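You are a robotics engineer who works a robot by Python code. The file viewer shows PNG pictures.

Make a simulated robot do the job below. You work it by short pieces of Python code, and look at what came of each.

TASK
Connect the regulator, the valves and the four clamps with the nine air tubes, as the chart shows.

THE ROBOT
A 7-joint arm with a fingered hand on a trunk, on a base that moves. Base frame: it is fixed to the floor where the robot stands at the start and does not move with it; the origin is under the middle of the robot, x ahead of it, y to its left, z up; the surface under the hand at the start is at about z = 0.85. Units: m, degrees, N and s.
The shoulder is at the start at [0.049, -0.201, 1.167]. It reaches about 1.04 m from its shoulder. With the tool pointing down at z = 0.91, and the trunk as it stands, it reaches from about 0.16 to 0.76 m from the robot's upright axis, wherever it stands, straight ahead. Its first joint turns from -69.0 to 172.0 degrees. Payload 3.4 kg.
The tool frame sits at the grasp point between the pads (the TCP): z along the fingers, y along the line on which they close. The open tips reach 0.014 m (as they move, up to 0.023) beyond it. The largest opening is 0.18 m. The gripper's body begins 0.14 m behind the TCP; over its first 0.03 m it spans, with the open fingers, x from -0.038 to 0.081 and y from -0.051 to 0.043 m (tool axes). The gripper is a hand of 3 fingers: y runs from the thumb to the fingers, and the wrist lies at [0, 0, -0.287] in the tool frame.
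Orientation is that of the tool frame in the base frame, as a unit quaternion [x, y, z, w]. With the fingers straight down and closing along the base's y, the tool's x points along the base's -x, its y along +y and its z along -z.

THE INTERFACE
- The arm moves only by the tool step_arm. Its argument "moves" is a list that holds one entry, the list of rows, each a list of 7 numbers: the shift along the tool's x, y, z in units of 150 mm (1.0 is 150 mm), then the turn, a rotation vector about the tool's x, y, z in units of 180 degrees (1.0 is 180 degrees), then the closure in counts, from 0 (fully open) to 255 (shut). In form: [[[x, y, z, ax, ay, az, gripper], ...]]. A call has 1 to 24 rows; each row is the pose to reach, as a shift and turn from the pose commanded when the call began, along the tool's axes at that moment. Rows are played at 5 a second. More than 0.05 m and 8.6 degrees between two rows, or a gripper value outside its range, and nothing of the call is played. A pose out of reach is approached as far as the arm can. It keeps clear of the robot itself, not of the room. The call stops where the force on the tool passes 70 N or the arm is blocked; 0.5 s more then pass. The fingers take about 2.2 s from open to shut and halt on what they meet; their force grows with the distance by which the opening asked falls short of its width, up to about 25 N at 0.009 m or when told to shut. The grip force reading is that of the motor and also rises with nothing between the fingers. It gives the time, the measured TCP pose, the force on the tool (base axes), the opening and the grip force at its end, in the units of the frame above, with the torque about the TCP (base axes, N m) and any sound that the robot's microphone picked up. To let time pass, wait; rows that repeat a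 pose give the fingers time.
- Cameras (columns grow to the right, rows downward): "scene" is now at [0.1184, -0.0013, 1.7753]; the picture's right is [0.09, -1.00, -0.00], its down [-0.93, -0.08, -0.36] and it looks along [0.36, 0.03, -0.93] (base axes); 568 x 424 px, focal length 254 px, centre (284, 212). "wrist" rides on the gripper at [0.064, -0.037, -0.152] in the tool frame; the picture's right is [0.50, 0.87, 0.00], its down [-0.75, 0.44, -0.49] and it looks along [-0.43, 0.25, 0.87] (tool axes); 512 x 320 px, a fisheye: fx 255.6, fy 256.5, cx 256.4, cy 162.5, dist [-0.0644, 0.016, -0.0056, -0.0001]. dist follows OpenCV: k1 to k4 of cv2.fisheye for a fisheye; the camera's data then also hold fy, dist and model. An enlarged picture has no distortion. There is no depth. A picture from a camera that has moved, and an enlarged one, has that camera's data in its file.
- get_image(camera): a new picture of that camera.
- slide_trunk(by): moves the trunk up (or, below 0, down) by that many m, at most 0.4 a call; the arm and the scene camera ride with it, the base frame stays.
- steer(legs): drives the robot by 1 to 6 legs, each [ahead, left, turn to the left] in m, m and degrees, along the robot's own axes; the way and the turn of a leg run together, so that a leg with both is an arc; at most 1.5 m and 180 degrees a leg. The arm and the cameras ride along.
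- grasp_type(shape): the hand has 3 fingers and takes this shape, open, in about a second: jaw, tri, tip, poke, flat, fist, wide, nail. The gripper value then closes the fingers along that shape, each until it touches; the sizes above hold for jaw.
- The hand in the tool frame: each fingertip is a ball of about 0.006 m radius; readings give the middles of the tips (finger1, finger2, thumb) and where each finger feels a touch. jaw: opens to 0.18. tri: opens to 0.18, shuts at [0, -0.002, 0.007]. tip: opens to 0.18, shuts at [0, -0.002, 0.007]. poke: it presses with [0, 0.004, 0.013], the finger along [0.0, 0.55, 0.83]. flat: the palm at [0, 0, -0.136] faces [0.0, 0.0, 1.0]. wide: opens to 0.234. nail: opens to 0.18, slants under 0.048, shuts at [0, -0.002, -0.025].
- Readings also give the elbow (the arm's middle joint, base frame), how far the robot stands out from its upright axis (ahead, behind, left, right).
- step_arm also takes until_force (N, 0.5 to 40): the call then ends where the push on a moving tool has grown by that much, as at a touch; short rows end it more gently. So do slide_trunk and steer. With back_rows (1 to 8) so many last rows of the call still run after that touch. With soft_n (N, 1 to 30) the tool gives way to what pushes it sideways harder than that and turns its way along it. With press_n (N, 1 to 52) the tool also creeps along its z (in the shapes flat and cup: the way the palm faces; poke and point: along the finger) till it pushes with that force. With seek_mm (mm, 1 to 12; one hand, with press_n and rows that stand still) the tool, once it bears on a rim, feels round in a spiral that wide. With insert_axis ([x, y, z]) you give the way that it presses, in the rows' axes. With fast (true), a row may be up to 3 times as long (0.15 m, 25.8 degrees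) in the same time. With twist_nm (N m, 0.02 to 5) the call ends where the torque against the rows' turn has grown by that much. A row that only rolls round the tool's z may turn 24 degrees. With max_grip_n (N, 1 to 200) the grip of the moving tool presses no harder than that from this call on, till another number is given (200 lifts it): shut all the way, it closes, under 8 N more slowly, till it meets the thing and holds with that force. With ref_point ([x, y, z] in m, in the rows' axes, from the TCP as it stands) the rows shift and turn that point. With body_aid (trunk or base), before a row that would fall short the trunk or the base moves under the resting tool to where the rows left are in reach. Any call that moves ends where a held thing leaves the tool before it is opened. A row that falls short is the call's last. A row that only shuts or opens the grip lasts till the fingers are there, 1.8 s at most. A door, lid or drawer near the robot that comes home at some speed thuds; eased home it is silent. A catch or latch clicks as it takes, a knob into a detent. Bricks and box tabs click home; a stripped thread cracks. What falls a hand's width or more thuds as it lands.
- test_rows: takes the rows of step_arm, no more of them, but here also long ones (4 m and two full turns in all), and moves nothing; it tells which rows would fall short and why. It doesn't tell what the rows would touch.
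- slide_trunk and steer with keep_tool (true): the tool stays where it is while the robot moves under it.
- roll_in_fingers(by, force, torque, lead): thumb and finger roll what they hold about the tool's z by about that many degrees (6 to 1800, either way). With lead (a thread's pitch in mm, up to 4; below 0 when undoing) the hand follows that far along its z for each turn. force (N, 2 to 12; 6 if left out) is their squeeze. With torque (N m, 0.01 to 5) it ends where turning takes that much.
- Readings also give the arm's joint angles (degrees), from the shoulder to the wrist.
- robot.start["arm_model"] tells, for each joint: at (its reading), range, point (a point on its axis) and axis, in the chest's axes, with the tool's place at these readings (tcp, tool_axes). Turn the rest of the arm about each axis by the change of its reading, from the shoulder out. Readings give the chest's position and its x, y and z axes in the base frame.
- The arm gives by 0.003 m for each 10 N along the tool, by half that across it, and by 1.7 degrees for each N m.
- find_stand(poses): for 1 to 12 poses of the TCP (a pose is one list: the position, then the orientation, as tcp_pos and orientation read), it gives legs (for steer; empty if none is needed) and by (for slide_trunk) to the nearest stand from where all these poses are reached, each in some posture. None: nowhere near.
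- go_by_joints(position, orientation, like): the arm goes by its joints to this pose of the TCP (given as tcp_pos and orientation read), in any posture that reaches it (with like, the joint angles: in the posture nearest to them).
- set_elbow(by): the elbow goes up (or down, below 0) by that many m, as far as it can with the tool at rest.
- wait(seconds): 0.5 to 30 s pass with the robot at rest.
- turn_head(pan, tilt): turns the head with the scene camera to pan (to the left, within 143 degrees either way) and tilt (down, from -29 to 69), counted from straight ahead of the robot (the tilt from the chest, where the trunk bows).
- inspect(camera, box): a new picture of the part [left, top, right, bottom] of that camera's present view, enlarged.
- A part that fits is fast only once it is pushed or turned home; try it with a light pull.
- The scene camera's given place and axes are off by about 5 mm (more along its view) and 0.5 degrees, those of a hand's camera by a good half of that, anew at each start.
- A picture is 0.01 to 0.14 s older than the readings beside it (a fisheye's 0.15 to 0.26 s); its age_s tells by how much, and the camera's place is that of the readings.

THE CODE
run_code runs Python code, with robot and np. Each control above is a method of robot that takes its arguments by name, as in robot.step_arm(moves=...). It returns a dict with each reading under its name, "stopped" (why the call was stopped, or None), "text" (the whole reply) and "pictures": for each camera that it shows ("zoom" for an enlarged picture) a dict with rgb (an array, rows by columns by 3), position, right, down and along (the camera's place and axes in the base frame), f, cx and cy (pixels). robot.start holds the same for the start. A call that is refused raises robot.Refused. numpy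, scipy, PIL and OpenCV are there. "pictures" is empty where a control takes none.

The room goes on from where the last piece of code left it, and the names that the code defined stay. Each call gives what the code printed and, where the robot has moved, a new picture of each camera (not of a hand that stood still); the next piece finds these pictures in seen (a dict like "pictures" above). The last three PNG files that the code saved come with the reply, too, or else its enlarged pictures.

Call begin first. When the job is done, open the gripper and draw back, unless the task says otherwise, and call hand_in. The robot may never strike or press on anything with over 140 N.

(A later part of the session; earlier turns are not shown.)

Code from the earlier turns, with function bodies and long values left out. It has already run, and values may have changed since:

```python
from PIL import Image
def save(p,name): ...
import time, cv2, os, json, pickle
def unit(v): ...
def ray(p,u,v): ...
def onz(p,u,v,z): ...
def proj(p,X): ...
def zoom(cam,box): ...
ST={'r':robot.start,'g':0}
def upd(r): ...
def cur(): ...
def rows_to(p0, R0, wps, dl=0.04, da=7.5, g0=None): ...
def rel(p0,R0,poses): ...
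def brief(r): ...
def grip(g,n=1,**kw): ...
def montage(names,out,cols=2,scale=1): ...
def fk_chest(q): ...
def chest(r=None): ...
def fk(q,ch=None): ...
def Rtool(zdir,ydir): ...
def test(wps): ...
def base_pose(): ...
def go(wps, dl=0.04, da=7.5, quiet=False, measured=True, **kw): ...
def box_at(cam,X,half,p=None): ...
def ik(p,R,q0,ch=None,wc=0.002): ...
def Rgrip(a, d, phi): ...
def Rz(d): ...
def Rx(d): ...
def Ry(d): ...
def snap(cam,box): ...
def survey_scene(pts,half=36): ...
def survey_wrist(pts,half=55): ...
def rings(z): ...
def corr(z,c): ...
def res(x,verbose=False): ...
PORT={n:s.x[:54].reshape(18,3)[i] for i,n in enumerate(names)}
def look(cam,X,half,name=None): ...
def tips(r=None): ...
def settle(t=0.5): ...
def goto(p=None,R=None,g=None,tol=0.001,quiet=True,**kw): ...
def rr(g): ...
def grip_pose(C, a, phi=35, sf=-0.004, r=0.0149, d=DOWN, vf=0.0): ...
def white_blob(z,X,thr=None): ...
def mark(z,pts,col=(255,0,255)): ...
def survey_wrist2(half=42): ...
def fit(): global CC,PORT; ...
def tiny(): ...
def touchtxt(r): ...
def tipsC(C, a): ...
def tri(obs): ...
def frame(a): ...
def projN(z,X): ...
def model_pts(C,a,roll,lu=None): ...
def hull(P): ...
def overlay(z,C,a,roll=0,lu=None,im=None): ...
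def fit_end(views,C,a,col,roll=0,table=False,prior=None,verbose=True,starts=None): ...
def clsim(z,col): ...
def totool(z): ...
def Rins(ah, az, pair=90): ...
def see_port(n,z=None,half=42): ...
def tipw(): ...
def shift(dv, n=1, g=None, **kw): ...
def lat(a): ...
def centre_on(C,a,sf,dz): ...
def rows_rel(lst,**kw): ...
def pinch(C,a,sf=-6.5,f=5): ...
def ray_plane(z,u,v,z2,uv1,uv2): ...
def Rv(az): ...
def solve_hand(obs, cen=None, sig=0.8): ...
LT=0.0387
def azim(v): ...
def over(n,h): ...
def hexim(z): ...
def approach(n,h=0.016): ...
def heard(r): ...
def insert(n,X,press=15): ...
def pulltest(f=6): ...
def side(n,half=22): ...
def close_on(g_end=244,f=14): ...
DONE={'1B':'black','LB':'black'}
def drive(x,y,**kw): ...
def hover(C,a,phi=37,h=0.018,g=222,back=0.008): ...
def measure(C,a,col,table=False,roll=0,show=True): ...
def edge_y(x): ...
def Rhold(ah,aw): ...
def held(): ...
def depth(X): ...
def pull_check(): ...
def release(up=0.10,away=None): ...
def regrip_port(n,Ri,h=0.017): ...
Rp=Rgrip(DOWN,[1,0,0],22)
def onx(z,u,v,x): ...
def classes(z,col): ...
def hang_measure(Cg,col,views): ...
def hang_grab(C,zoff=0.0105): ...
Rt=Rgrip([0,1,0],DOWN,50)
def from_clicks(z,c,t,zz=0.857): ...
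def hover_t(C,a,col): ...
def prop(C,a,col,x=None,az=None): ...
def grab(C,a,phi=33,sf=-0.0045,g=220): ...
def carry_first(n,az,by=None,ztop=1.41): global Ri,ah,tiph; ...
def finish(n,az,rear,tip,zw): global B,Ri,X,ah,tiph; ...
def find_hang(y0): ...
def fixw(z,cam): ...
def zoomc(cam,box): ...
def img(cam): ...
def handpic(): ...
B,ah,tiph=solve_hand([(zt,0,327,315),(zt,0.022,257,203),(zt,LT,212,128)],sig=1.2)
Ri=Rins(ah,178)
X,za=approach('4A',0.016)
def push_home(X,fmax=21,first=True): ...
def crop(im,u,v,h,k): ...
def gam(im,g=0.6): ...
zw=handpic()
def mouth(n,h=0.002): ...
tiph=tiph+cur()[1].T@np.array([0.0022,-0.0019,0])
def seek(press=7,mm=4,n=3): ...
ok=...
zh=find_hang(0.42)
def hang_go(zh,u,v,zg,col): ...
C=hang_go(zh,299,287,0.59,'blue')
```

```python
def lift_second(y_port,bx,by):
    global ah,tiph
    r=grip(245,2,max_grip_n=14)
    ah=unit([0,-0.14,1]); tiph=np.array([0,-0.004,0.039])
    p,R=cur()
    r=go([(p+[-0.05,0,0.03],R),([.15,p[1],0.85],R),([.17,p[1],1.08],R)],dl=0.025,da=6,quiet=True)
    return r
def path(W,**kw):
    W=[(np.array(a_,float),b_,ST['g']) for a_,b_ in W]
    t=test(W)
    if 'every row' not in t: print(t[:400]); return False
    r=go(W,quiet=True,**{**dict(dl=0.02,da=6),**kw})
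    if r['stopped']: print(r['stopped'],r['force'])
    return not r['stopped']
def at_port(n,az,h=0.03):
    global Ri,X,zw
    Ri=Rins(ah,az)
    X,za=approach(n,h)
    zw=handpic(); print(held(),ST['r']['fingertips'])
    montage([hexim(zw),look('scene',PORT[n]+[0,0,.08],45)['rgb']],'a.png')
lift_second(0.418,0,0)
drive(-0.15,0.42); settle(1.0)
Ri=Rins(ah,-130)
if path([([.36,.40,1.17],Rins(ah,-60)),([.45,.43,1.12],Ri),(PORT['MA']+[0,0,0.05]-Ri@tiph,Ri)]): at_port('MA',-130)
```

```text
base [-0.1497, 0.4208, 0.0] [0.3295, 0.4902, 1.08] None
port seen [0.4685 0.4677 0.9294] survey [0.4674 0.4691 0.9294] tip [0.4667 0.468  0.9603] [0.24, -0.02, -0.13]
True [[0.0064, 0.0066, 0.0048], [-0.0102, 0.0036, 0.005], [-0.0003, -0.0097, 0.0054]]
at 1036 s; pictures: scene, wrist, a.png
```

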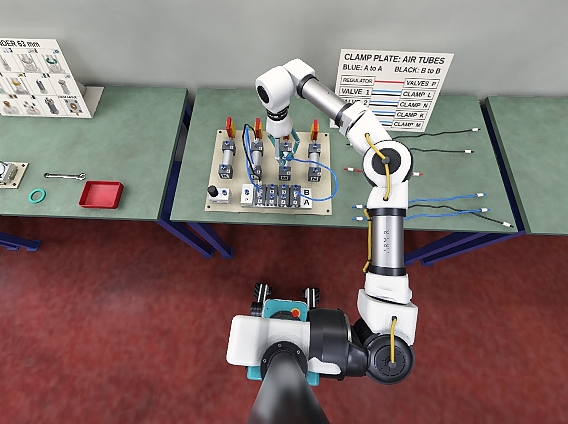

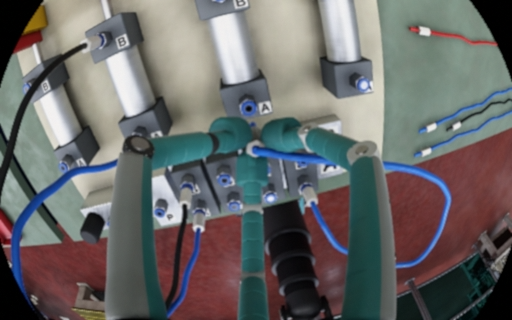

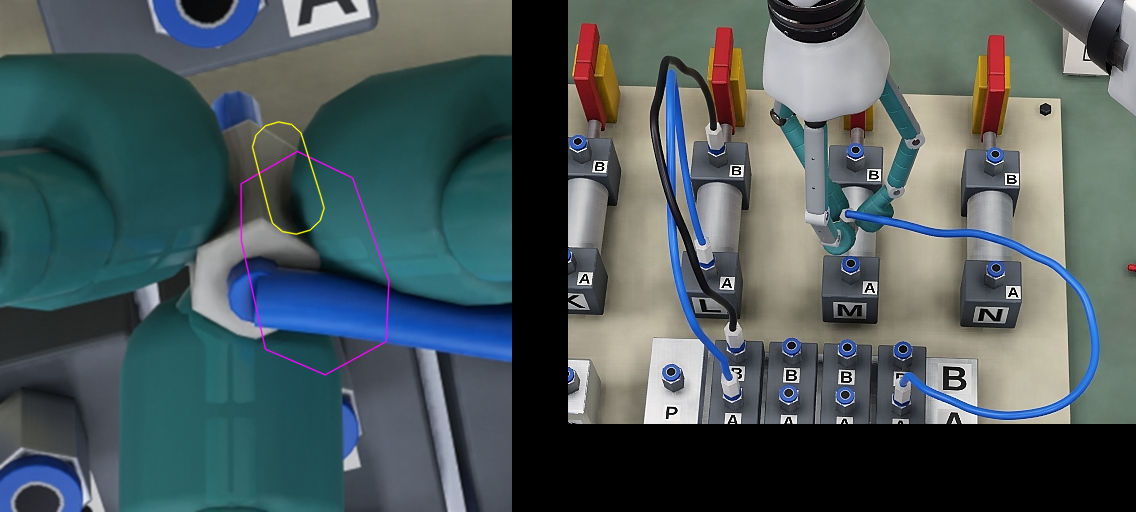

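```python
def finish(n,az,rear,tip,zw,front=None):
    global B,ah,tiph,Ri,X
    zt=totool(zw); obs=[(zt,0,*rear),(zt,LT,*tip)]+([(zt,0.022,*front)] if front else [])
    B,ah,tiph=solve_hand(obs)
    Ri=Rins(ah,az)
    X,za=approach(n,0.02)
    z2=hexim(handpic())
    ok=push_home(X)
    if not ok and ST['r']['gripper_width']>0.008 and depth(X)<7:
        z2=mark(hexim(handpic()),[]) if False else z2
        shift([0,0,0.002]); r=seek(6,3); print('seek',heard(r),r['stopped'],round(depth(X),1),r['fingertips'])
        if depth(X)>5 and r['gripper_width']>0.008: ok=push_home(X,first=False)
    if ok: ok=pull_check()
    montage([z2,handpic()['rgb']],'a.png',scale=0.6)
    return ok
ok=finish('MA',-130,(254,278),(237,118),zw)
```

```text
rear [-0.0014  0.0004  0.0009] axis [ 0.0186 -0.0791  0.9967] phi 4.7 tip [-0.0007 -0.0027  0.0394] res [ 0.1  0.   0.   0.  -0.   0.2  0.   0.4]
port seen [0.4673 0.4671 0.9294] survey [0.4674 0.4691 0.9294] tip [0.4662 0.4681 0.9507] [-0.04, 0.07, -0.05]
-1.9:-1 -0.4:0 2.3:-1 2.5:2 1.6:5 2.3:7 2.4:9
JAM [-0.5, 0.2, 8.8]
seek ['the tool went since the first touch: [-0.0028, 0.0011, -0.0072]'] stopped in row 3: it sank and bears again, or is held from two sides; the commanded pose is now the measured one 9.7 [[0.0065, 0.0079, 0.0051], [-0.0102, 0.0036, 0.005], [0.0004, -0.0091, 0.0035]]
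9.8:2 9.9:5 10.2:7 11.4:9 13.4:11 13.7:12 15.5:9* 17.3:10 17.8:10 17.9:12 18.2:14 19.4:16 19.8:18 20.1:18 20.0:21 21.6:20 24.3:22 snap True F [1.8, -1.4, 21.9] [[0.0062, 0.0086, 0.0051], [-0.0102, 0.0036, 0.005], [0.0, -0.008, 0.004]]
pull 0:2.5 0.2:0.7 0.7:-1.9 0.4:-4.2 2.3:-8.2 HOLDS
at 1067 s; pictures: scene, wrist, a.png
```

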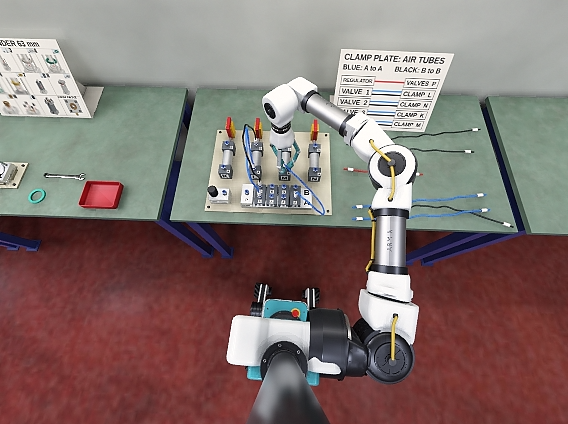

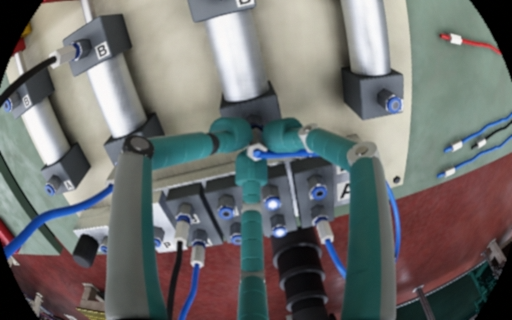

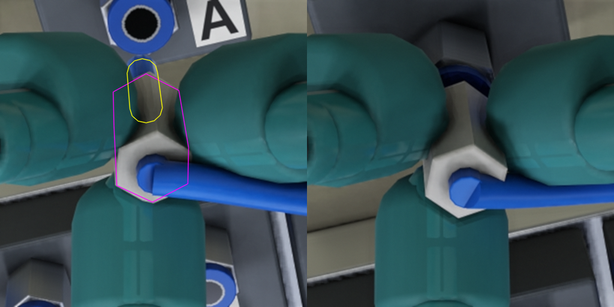

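```python
DONE['MA']='blue'; release(0.10,[0.02,0.01,0]); p,R=cur()
r=go([(p+[0.03,0,0.16],R,205)],dl=0.015,until_force=5); settle(1.0)
z_=look('scene',[.45,.48,1.0],60)
def to_table(x=-0.05,y=0.30):
    p,R=cur()
    r=go([([min(p[0],.45),p[1],1.30],Rt,222)],dl=0.03,quiet=True)
    drive(x,y); settle(1.0)
    r=go([([.45,.24,1.25],Rt)],dl=0.03,quiet=True)
    return look('scene',[.52,.12,.86],55)
zt_=to_table(-0.02,0.26); montage([z_['rgb'],zt_['rgb']],'a.png')
```

```text
released [0.4862, 0.48, 1.0446] [0.1, -0.1, 1.0] None
STOP/short: None err [-0.0055  0.0017 -0.0373] 
t=1078.3 p=[0.5107, 0.4817, 1.1673] F=[0.5, -0.2, -0.3] T=[0.01, 0.0, -0.01] w=0.0348 ff=0.1 q=[117.7, -16.4, -146.8, 1.9, -27.9, 115.4, -31.8] stop=None
base [-0.0188, 0.2575, -0.4] [0.5787, 0.3132, 1.3] None
at 1088 s; pictures: scene, wrist, a.png
```

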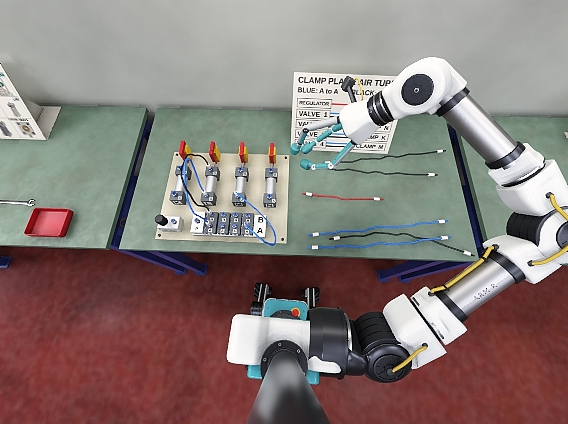

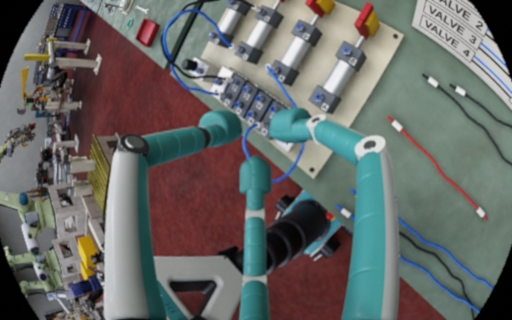

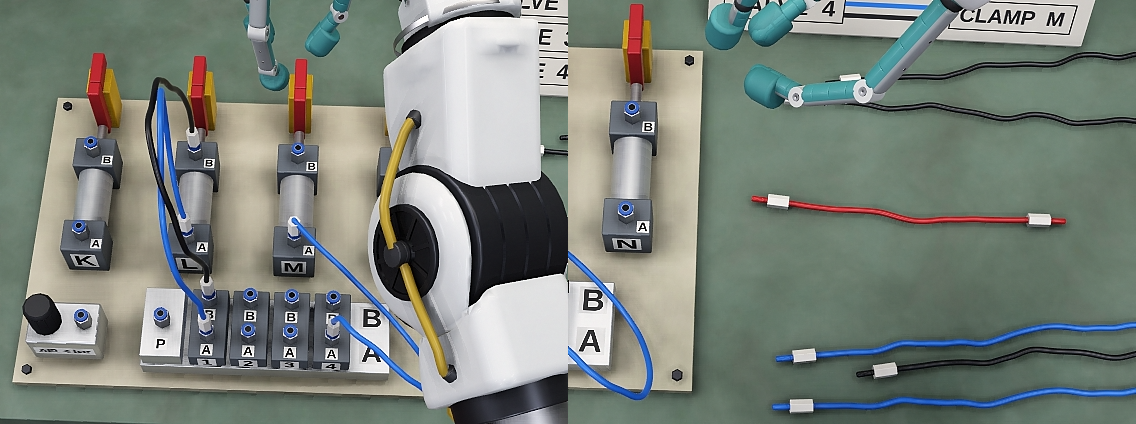

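```python
zi=img('wrist'); Cg=onz(zi,431,81,0.857); print(Cg, onz(zi,460,90,0.857))
z1=look('wrist',Cg,25); b=white_blob(z1,Cg,70); Cg=onz(z1,*b[0],0.859); Cg[2]=0.857; print(Cg)
C,a=hover_t(Cg,unit([0,1,0]),'black')
```

```text
[0.6511 0.1901 0.857 ] [0.6806 0.1266 0.857 ]
[0.6251 0.2119 0.857 ]
fit [0.7082 0.1396 0.857 ] [-0.7902  0.6129  0.    ] roll 0 score 120.6
tips [[90.2, -4.7, 15.0], [114.2, 14.9, 15.0], [112.3, -7.3, 37.0]]
at 1096 s; pictures: scene, wrist, a.png
```

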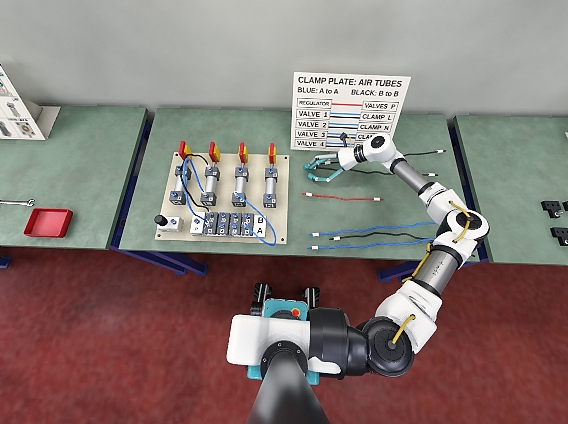

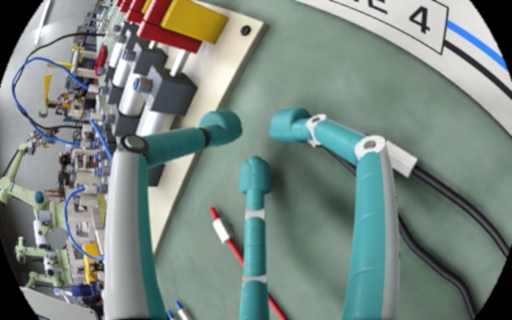

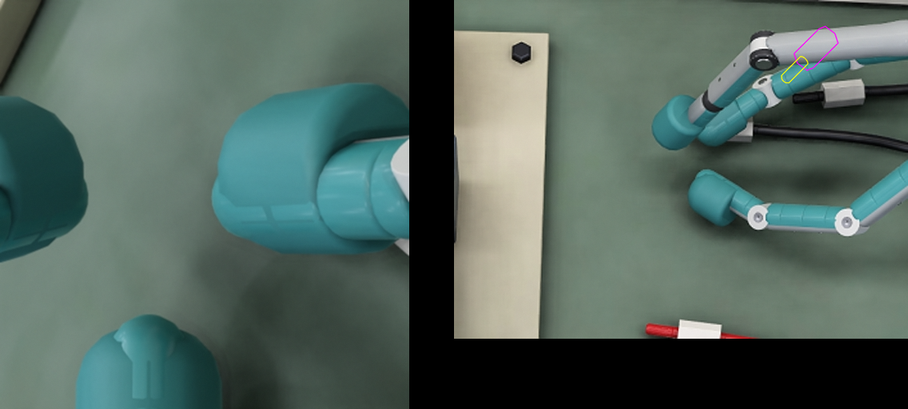

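```python
shift([0,0,0.03],2)
C,a=hover_t(np.array([0.653,0.186,0.857]),unit([-0.03,1,0]),'black')
```

```text
fit [0.6525 0.1843 0.857 ] [-0.0759  0.9971  0.    ] roll 0 score 254.0
tips [[-11.7, -15.2, 18.0], [-10.8, 15.8, 18.1], [4.8, -0.2, 40.2]]
at 1102 s; pictures: scene, wrist, a.png
```

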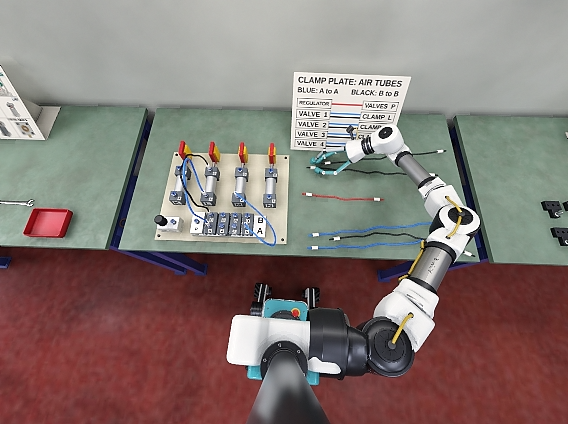

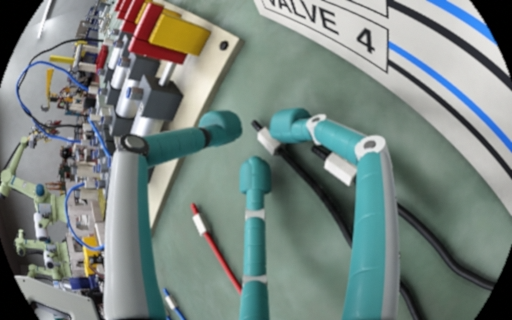

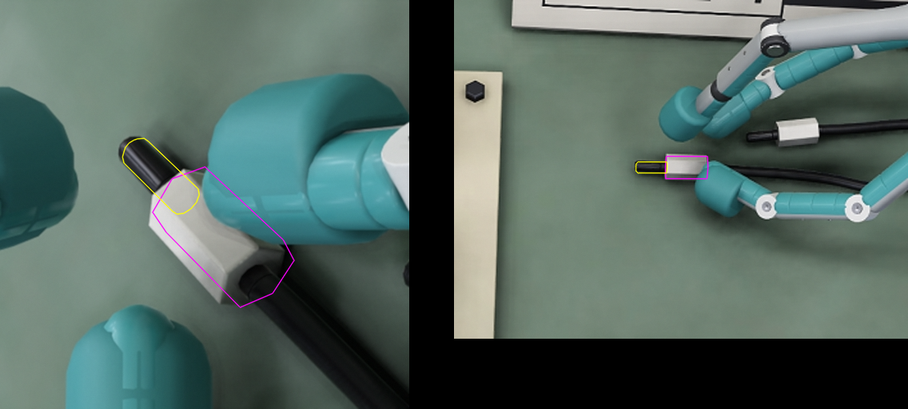

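```python
C,a=prop(C,a,'black',x=0.62,az=97)
os.rename('a.png','b.png')
good=C[2]>0.861 and abs(C[1]+0.0277-edge_y(C[0])-0.008)<0.008
print(good)
if good: print(grab(C,a))
Image.open('b.png').resize((545,245)).save('c.png')
```

```text
above [[-7.5, -15.5, 4.4], [-6.6, 15.5, 4.5], [9.0, -0.5, 26.6]]
down [[-7.9, -15.8, 1.5], [-5.6, 14.2, 1.3], [9.3, -1.9, 23.4]] [0.3, 0.4, 2.8] True
shut [[-4.5, -12.1, -1.3], [-2.8, 9.9, -0.9], [3.2, -1.6, 8.0]] 0.0082 [0.2, -0.3, 5.1] ['touch: [[0.007, 0.0043, 0.0077], [-0.0078, 0.004, 0.008], [0.0003, -0.0045, 0.0085]]']
carried 0.0059 None [-0.8, 0.3, -0.1]
fit [0.6251 0.2677 0.8633] [-0.0525  0.9975  0.0477] roll 50.2 score 321.2
tips [[-9.6, -15.3, 10.2], [-10.8, 16.2, 11.1], [8.1, 1.1, 32.2]]
True
at [[-7.2, -15.6, -4.8], [-6.5, 17.5, -5.1], [7.4, 1.3, 17.7]] [-0.6, 0.3, 2.8] True
236 0.0141 0.1 [[0.0107, 0.0052, 0.0065], [-0.0124, 0.005, 0.0065], [0.0005, -0.0135, 0.0071]] [-0.8, 1.4, 2.8]
241 0.0141 6.0 [[0.0096, 0.0053, 0.0077], [-0.0105, 0.0053, 0.0068], [0.0005, -0.0114, 0.0057]] [1.0, 0.2, 1.1]
held 0.014 13.6 [[0.0099, 0.0048, 0.0058], [-0.0091, 0.0047, 0.0063], [0.0003, -0.0083, 0.0046]] ['touch: [[0.0063, 0.0034, 0.0063], [-0.0064, 0.0036, 0.005], [-0.0002, -0.0062, 0.0071]]']
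True
at 1123 s; pictures: scene, wrist, b.png, a.png, c.png
```

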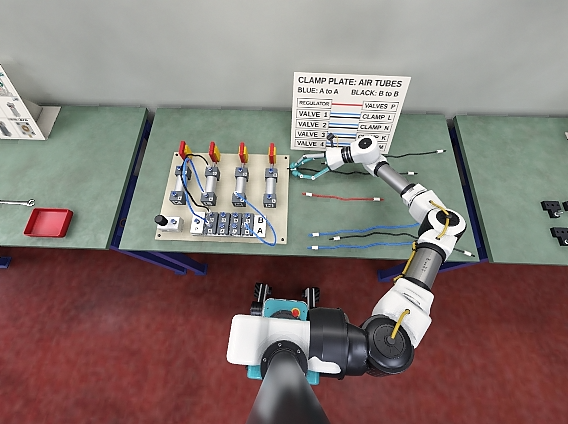

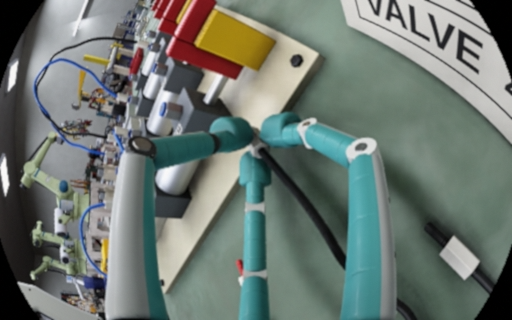

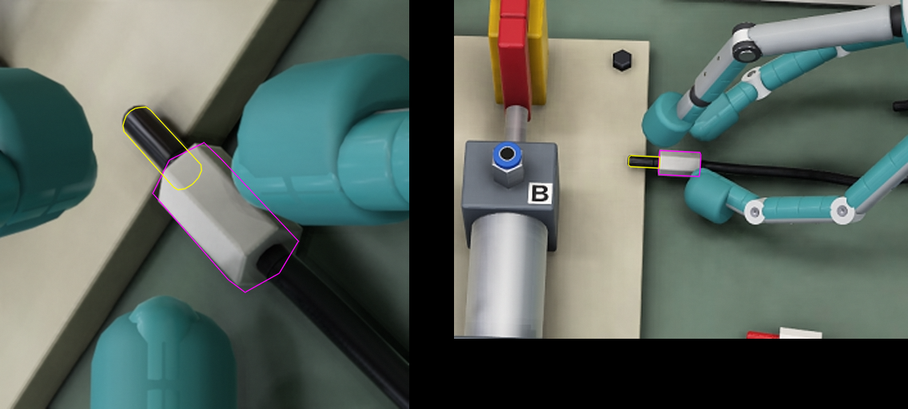

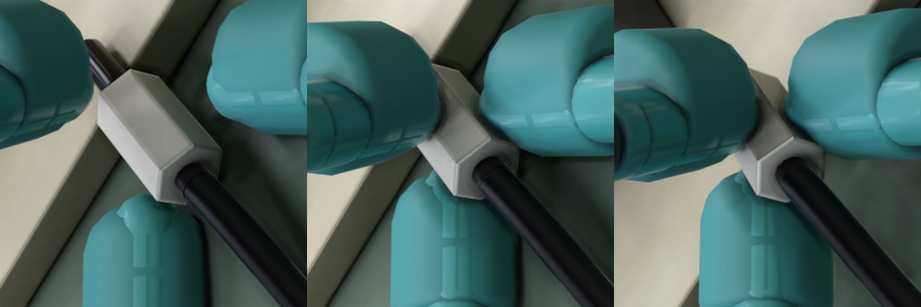

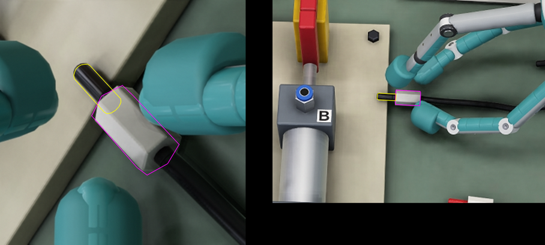

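```python
import inspect as _i
print(cur())
print(DONE)
```

```text
(array([0.6262, 0.2594, 0.886 ]), array([[ 0.9987,  0.0247, -0.0447],
       [ 0.0511, -0.4829,  0.8742],
       [-0.    , -0.8753, -0.4836]]))
{'1B': 'black', 'LB': 'black', '1A': 'blue', 'LA': 'blue', '4A': 'blue', 'MA': 'blue'}
at 1123 s; pictures: none, as the robot has not moved
```

```python
r=robot.get_image(camera='scene'); save(r['pictures']['scene'],'b.png')
print(ST['r']['fingertips'],ST['r']['gripper_width'])
```

```text
[[0.0099, 0.0048, 0.0058], [-0.0091, 0.0047, 0.0063], [0.0003, -0.0083, 0.0046]] 0.014
at 1123 s; pictures: b.png
```

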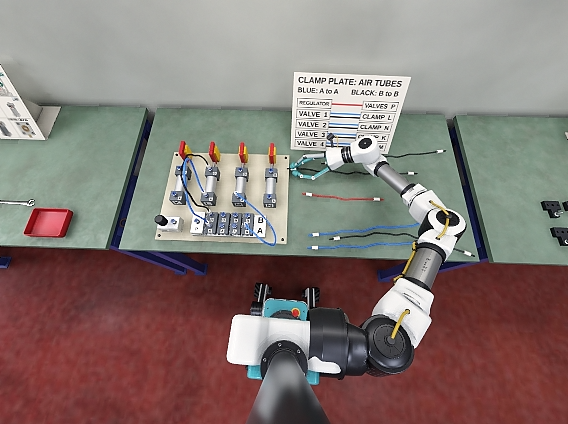

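```python
n='3B';az=178
ok=carry_first(n,az); print(ok)
if ok:
    r=go([(PORT[n]+[-0.04,0,0.08]-Ri@tiph,Ri),(PORT[n]+[0,0,0.035]-Ri@tiph,Ri)],dl=0.015,da=5,until_force=8)
    at_port(n,az)
```

```text
base [-0.2175, 0.3837, -0.2] [0.2498, 0.307, 1.41] None
[0.2416, 0.4662, 1.0704] True [[0.0078, 0.0049, 0.0061], [-0.0074, 0.0037, 0.0063], [0.0001, -0.0102, 0.006]]
True
t=1151.2 p=[0.3909, 0.4658, 0.9997] F=[0.0, 0.1, -0.1] T=[-0.02, 0.0, 0.01] w=0.014 ff=14.2 q=[118.6, 0.6, -126.4, 52.4, -42.7, 86.1, 41.2] stop=None
port seen [0.392  0.4649 0.9261] survey [0.3916 0.4656 0.9261] tip [0.3923 0.4656 0.9542] [-0.72, 0.08, -0.09]
True [[0.0092, 0.0039, 0.006], [-0.0091, 0.0043, 0.0069], [0.0001, -0.0102, 0.006]]
at 1153 s; pictures: scene, wrist, a.png
```

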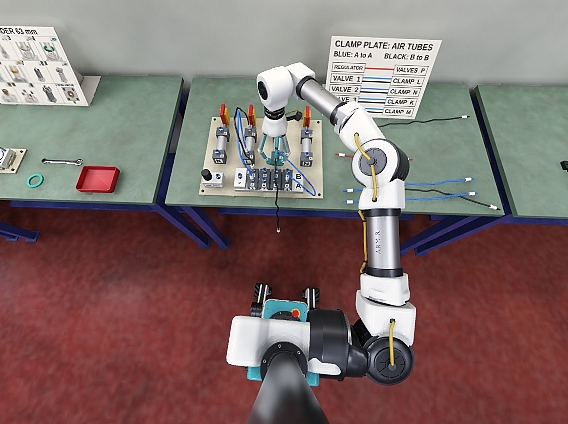

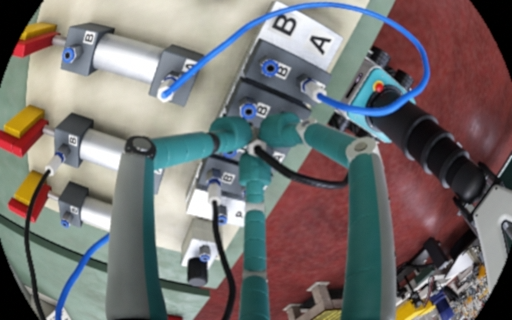

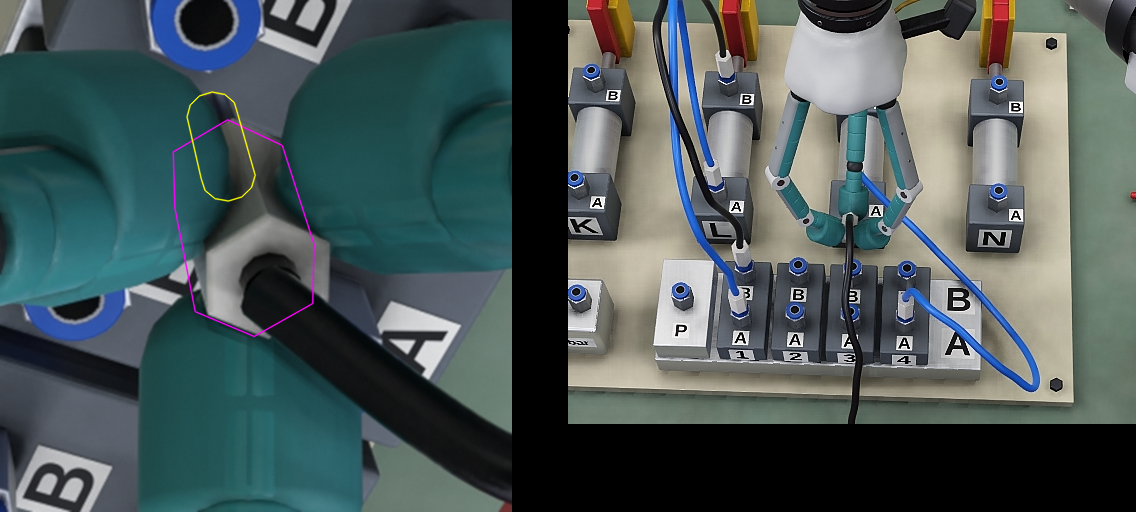

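```python
from PIL import Image
im=zw['rgb'].astype(float); im=(255*(im/255)**0.6).astype(np.uint8)
crop=np.array(Image.fromarray(im[40:360,120:400]).resize((560,640),Image.LANCZOS))
zs=look('scene',cur()[0]+[0,0,-0.02],12)
montage([crop,mark(zs,[tipw()])],'a.png')
print(LT, ah, tiph)
```

```text
0.0387 [ 0.     -0.158   0.9874] [ 0.    -0.004  0.036]
at 1156 s; pictures: a.png
```

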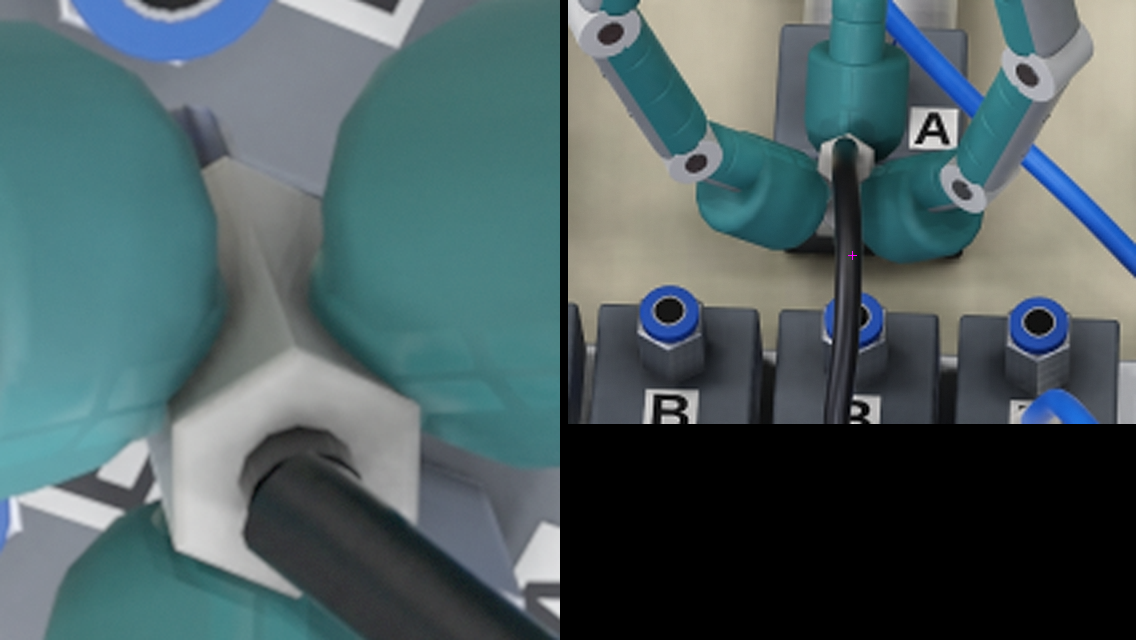

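```python
ok=finish('3B',178,(268,277),(208,112),zw,front=(233,175)); print(ok)
```

```text
rear [ 0.0004  0.0009 -0.0014] axis [-0.0282 -0.1918  0.981 ] phi 11.2 tip [-0.0007 -0.0065  0.0366] res [ 0.1 -0.1  0.2 -0.2 -0.3  0.3 -0.1 -0.1 -0.  -0.1]
port seen [0.3921 0.4641 0.9261] survey [0.3916 0.4656 0.9261] tip [0.3926 0.4652 0.9455] [0.11, 0.22, 0.14]
-1.4:-0 0.3:-1 0.5:2 1.7:5 0.8:6 0.5:9
JAM [-0.5, 0.3, 9.3]
seek ['the tool went since the first touch: [0.0, 0.0014, -0.0083]'] stopped in row 3: it sank and bears again, or is held from two sides; the commanded pose is now the measured one 10.5 [[0.0092, 0.0039, 0.0061], [-0.0095, 0.0049, 0.006], [0.0004, -0.0104, 0.0063]]
9.9:4 10.3:6 10.4:7 11.3:9 13.7:8* 15.5:7 16.7:8 16.8:11 17.1:12 16.9:14 16.8:16 17.3:20 18.0:19 19.2:22 snap True F [2.0, 1.6, 22.2] [[0.0086, 0.0053, 0.0059], [-0.0079, 0.0063, 0.0057], [-0.0006, -0.0081, 0.0048]]
pull 0:0.9 0.5:-2.4 0.9:-4.6 0.2:-7.0 HOLDS
True
at 1184 s; pictures: scene, wrist, a.png
```

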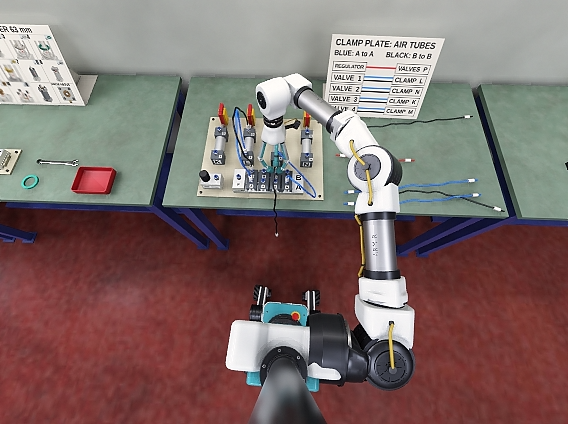

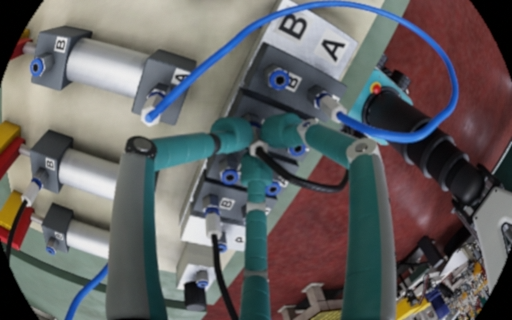

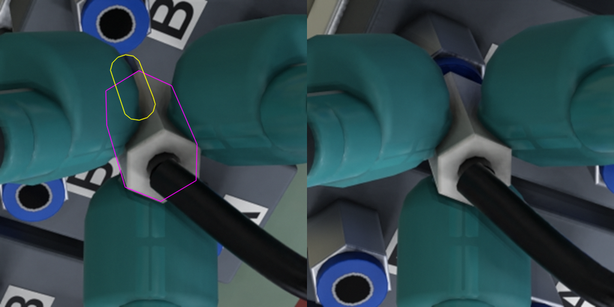

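```python
DONE['3B']='black'
release(0.10,[-0.02,0,0])
zh=find_hang(0.4655)
```

```text
released [0.373, 0.4642, 1.046] [0.2, 1.1, 0.0] None
at 1199 s; pictures: scene, wrist, b.png
```

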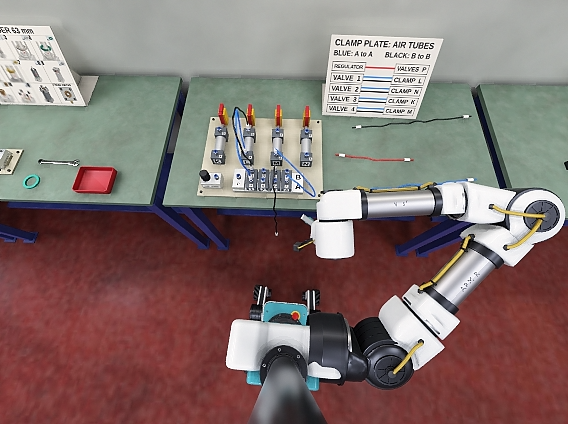

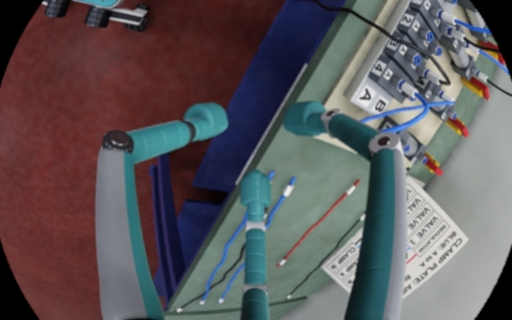

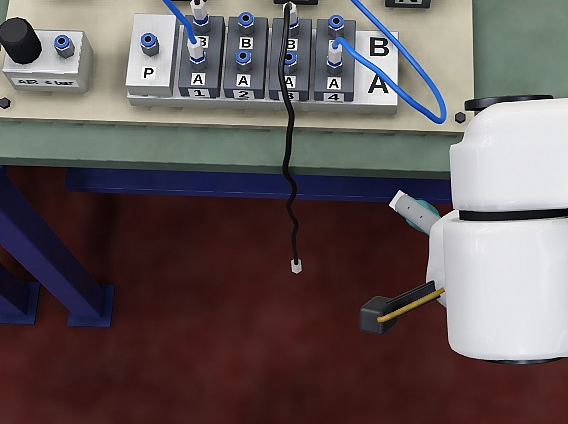

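```python
C=hang_go(zh,296,266,0.61,'black'); print(C)
```

```text
guess [0.2295 0.4546 0.61  ]
base [-0.2896, 0.3919, -0.3] [0.0806, 0.2978, 0.9966] None
elbow [0.1379, 0.1744, 1.0825]
tri [0.2362 0.4557 0.5842] [0.4 0.4]
fit [0.2362 0.4559 0.5855] [-0.0225 -0.0093 -0.9997] roll 17.6 score 281.7
[0.2362 0.4559 0.5855]
at 1212 s; pictures: scene, wrist, b.png
```

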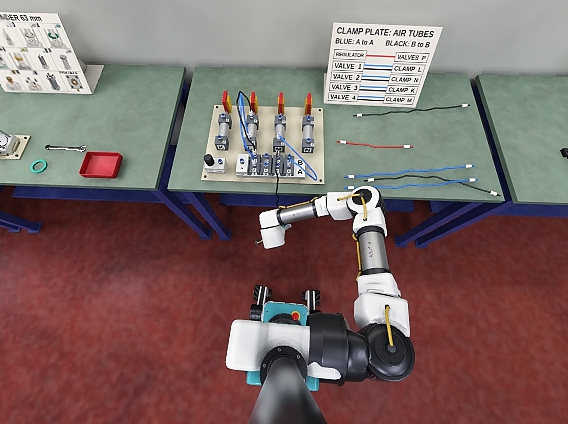

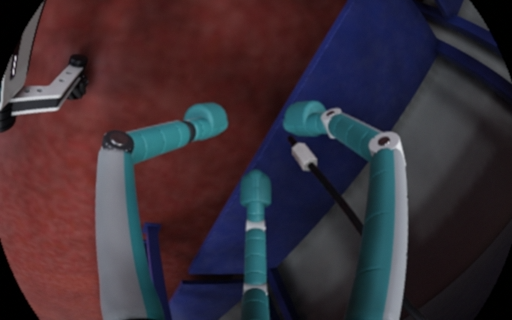

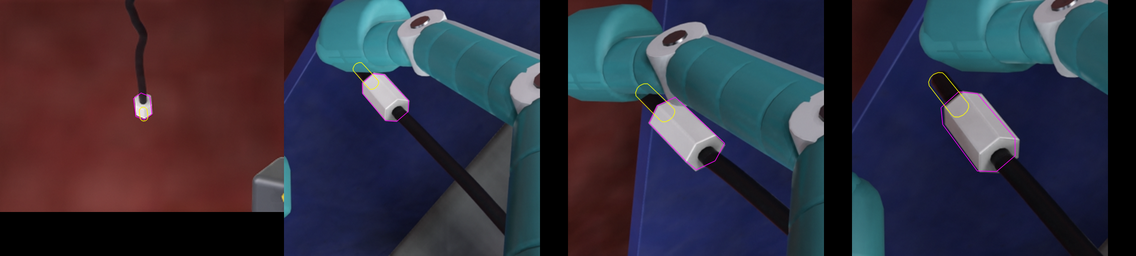

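```python
hang_grab(C)
```

```text
226 0.0207 0.1 [[0.0147, 0.0081, 0.0072], [-0.0146, 0.0081, 0.0068], [-0.0005, -0.0174, 0.0066]] []
234 0.0138 0.0 [[0.0114, 0.0068, 0.0079], [-0.0112, 0.0064, 0.0077], [-0.0003, -0.0124, 0.0078]] []
239 0.0102 2.7 [[0.0097, 0.0062, 0.0072], [-0.0088, 0.0056, 0.0077], [-0.0003, -0.011, 0.0064]] ['touch: [[0.0063, 0.004, 0.0067], [-0.0061, 0.0026, 0.006], [0.0004, -0.0062, 0.0075]]']
0.0121 11.4 [[0.0088, 0.0048, 0.0068], [-0.0078, 0.0046, 0.0063], [0.0008, -0.0093, 0.0063]] ['touch: [[0.0061, 0.004, 0.0059], [-0.0051, 0.0038, 0.006], [0.0003, -0.0067, 0.0061]]']
at 1223 s; pictures: scene, wrist, a.png
```

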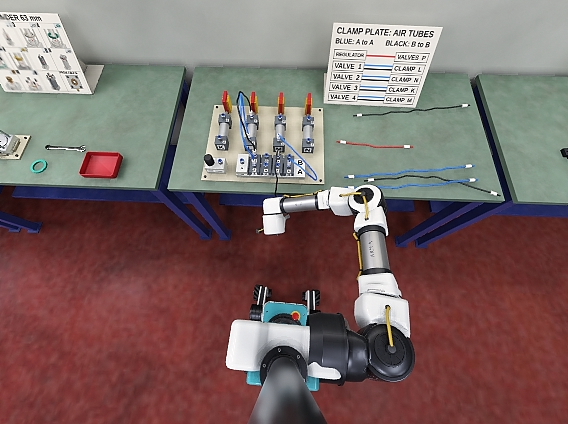

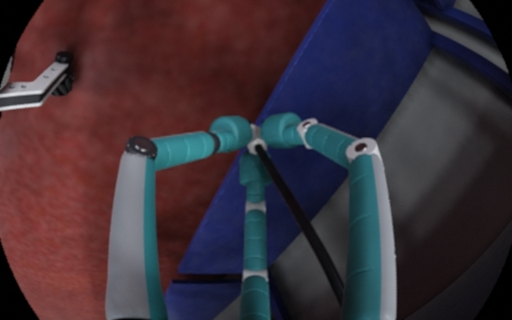

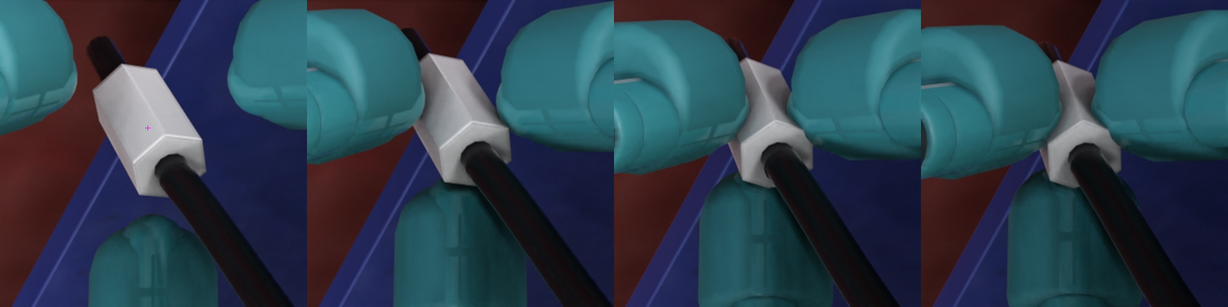

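```python
r=lift_second(0.4655,0,0); print(r['tcp_pos'],held())
print(path([([.19,.47,1.18],Rins(ah,-5)),([.20,.48,1.26],Rins(ah,-15))]))
r=drive(-0.18,0.50); print(held(),r['mean force'])
save(look('scene',[.40,.58,1.05],70),'b.png')
```

```text
[0.1717, 0.4548, 1.0806] True
True
base [-0.1839, 0.4942, 0.3] [0.3074, 0.5876, 1.2594] None
True [0.23, 0.06, 0.03]
at 1235 s; pictures: scene, wrist, b.png
```

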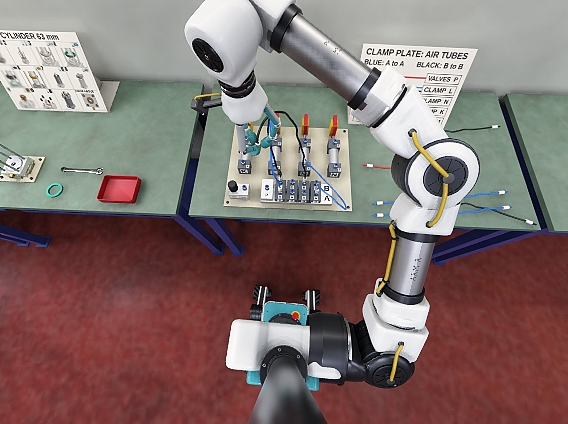

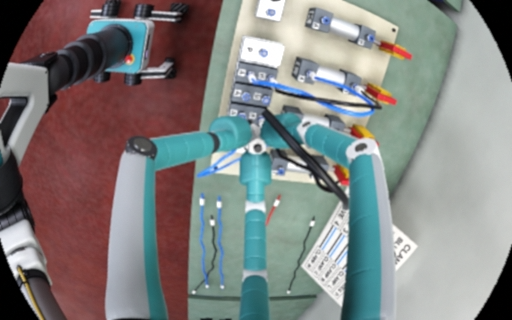

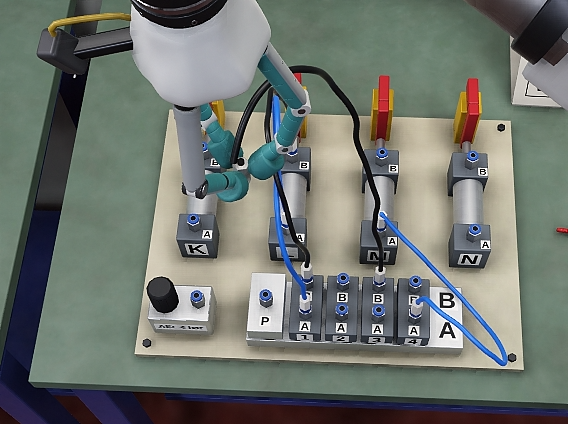

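```python
z1=zoomc('wrist',[170,70,370,230]); z2=look('scene',cur()[0]+[0,0,0.02],35)
montage([z1['rgb'],z2['rgb']],'a.png'); print(ST['r']['fingertips'],ST['r']['gripper_width'],cur(),azim(cur()[1][:,1]))
```

```text
[[0.0088, 0.0048, 0.0068], [-0.0079, 0.0044, 0.006], [-0.0001, -0.01, 0.0058]] 0.0123 (array([0.3074, 0.5876, 1.2594]), array([[ 0.2573,  0.9565,  0.1373],
       [ 0.9663, -0.2545, -0.0379],
       [-0.0013,  0.1424, -0.9898]])) -14.899509534788763
at 1238 s; pictures: a.png
```

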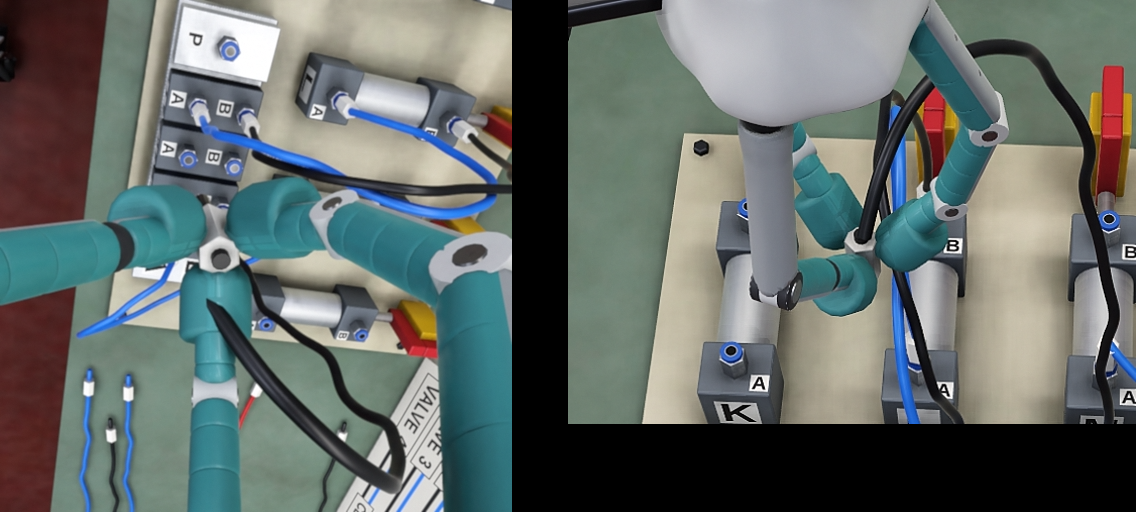

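```python
L=[]
for i in range(4):
    r=settle(1.0); L.append(zoomc('wrist',[200,100,320,220])['rgb']); print(r['mean force'],r['fingertips'])
for i in range(2):
    L.append(look('scene',cur()[0]+[0,0,0.02],18)['rgb'])
montage(L,'a.png',cols=3,scale=0.7)
```

```text
[-0.01, 0.1, -0.23] [[0.0088, 0.0048, 0.0068], [-0.0079, 0.0044, 0.006], [-0.0001, -0.01, 0.0058]]
[-0.07, -0.12, -0.27] [[0.0088, 0.0048, 0.0068], [-0.0079, 0.0044, 0.006], [-0.0001, -0.01, 0.0058]]
[0.34, -0.09, -0.25] [[0.0088, 0.0048, 0.0068], [-0.0079, 0.0044, 0.006], [-0.0001, -0.01, 0.0058]]
[-0.33, -0.25, -0.22] [[0.0088, 0.0048, 0.0068], [-0.0079, 0.0044, 0.006], [-0.0001, -0.01, 0.0058]]
at 1245 s; pictures: scene, wrist, a.png
```

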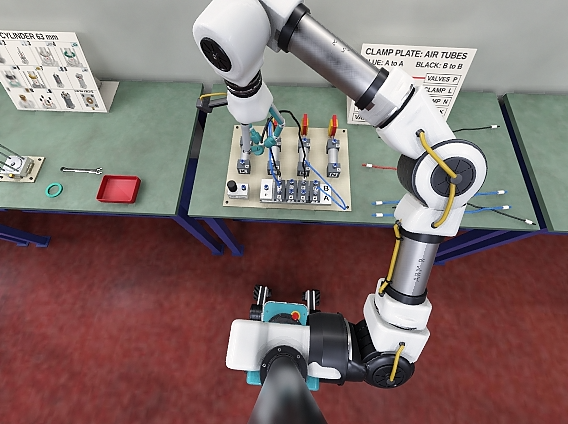

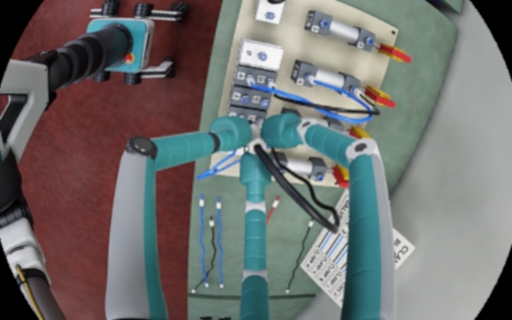

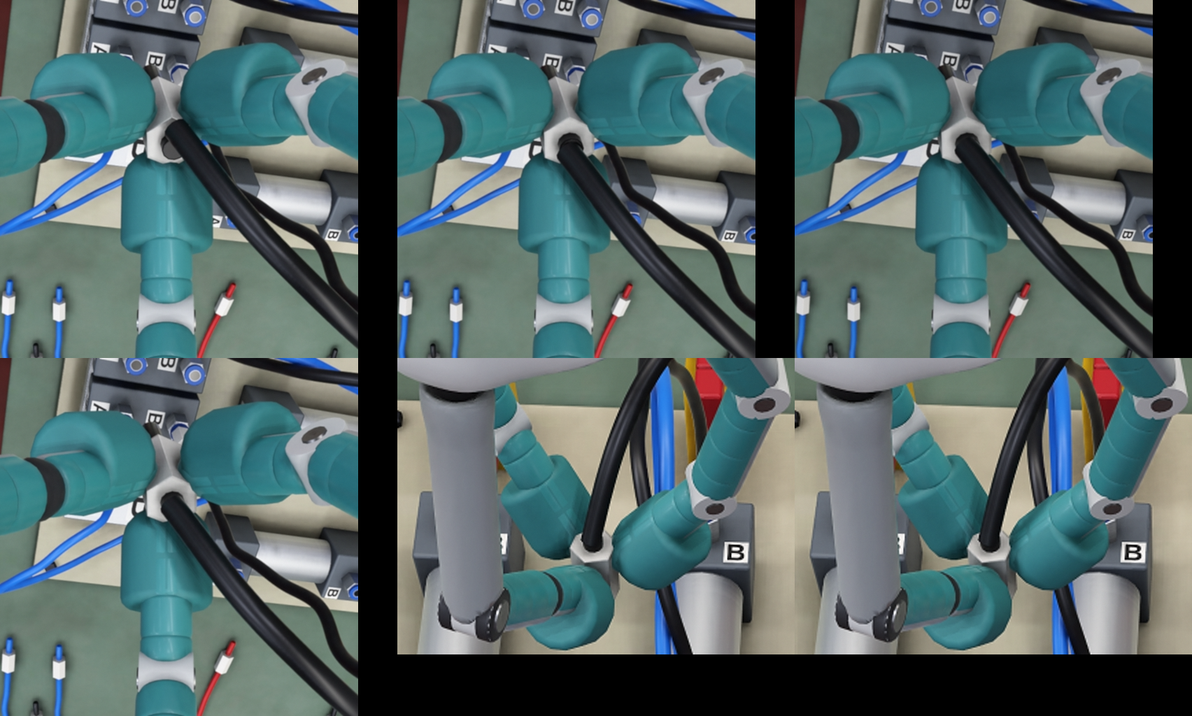

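```python
print(path([([.30,.60,1.245],Rins(ah,-60))]))
r=drive(-0.11,0.60); settle(1.5); print(held(),ST['r']['mean force'])
p=cur()[0]
print(path([([.43,.715,1.20],Rins(ah,-100)),([.46,.72,1.15],Rins(ah,-120))],until_force=6))
r=settle(1.0); print(r['tcp_pos'],r['mean force'],held())
save(look('scene',[.45,.62,1.03],70),'b.png')
```

```text
True
base [-0.1073, 0.5909, 0.1] [0.3728, 0.6796, 1.2476] None
True [-0.17, 0.28, -0.01]
True
[0.4591, 0.7478, 1.1456] [0.01, 0.03, 0.09] True
at 1260 s; pictures: scene, wrist, b.png
```

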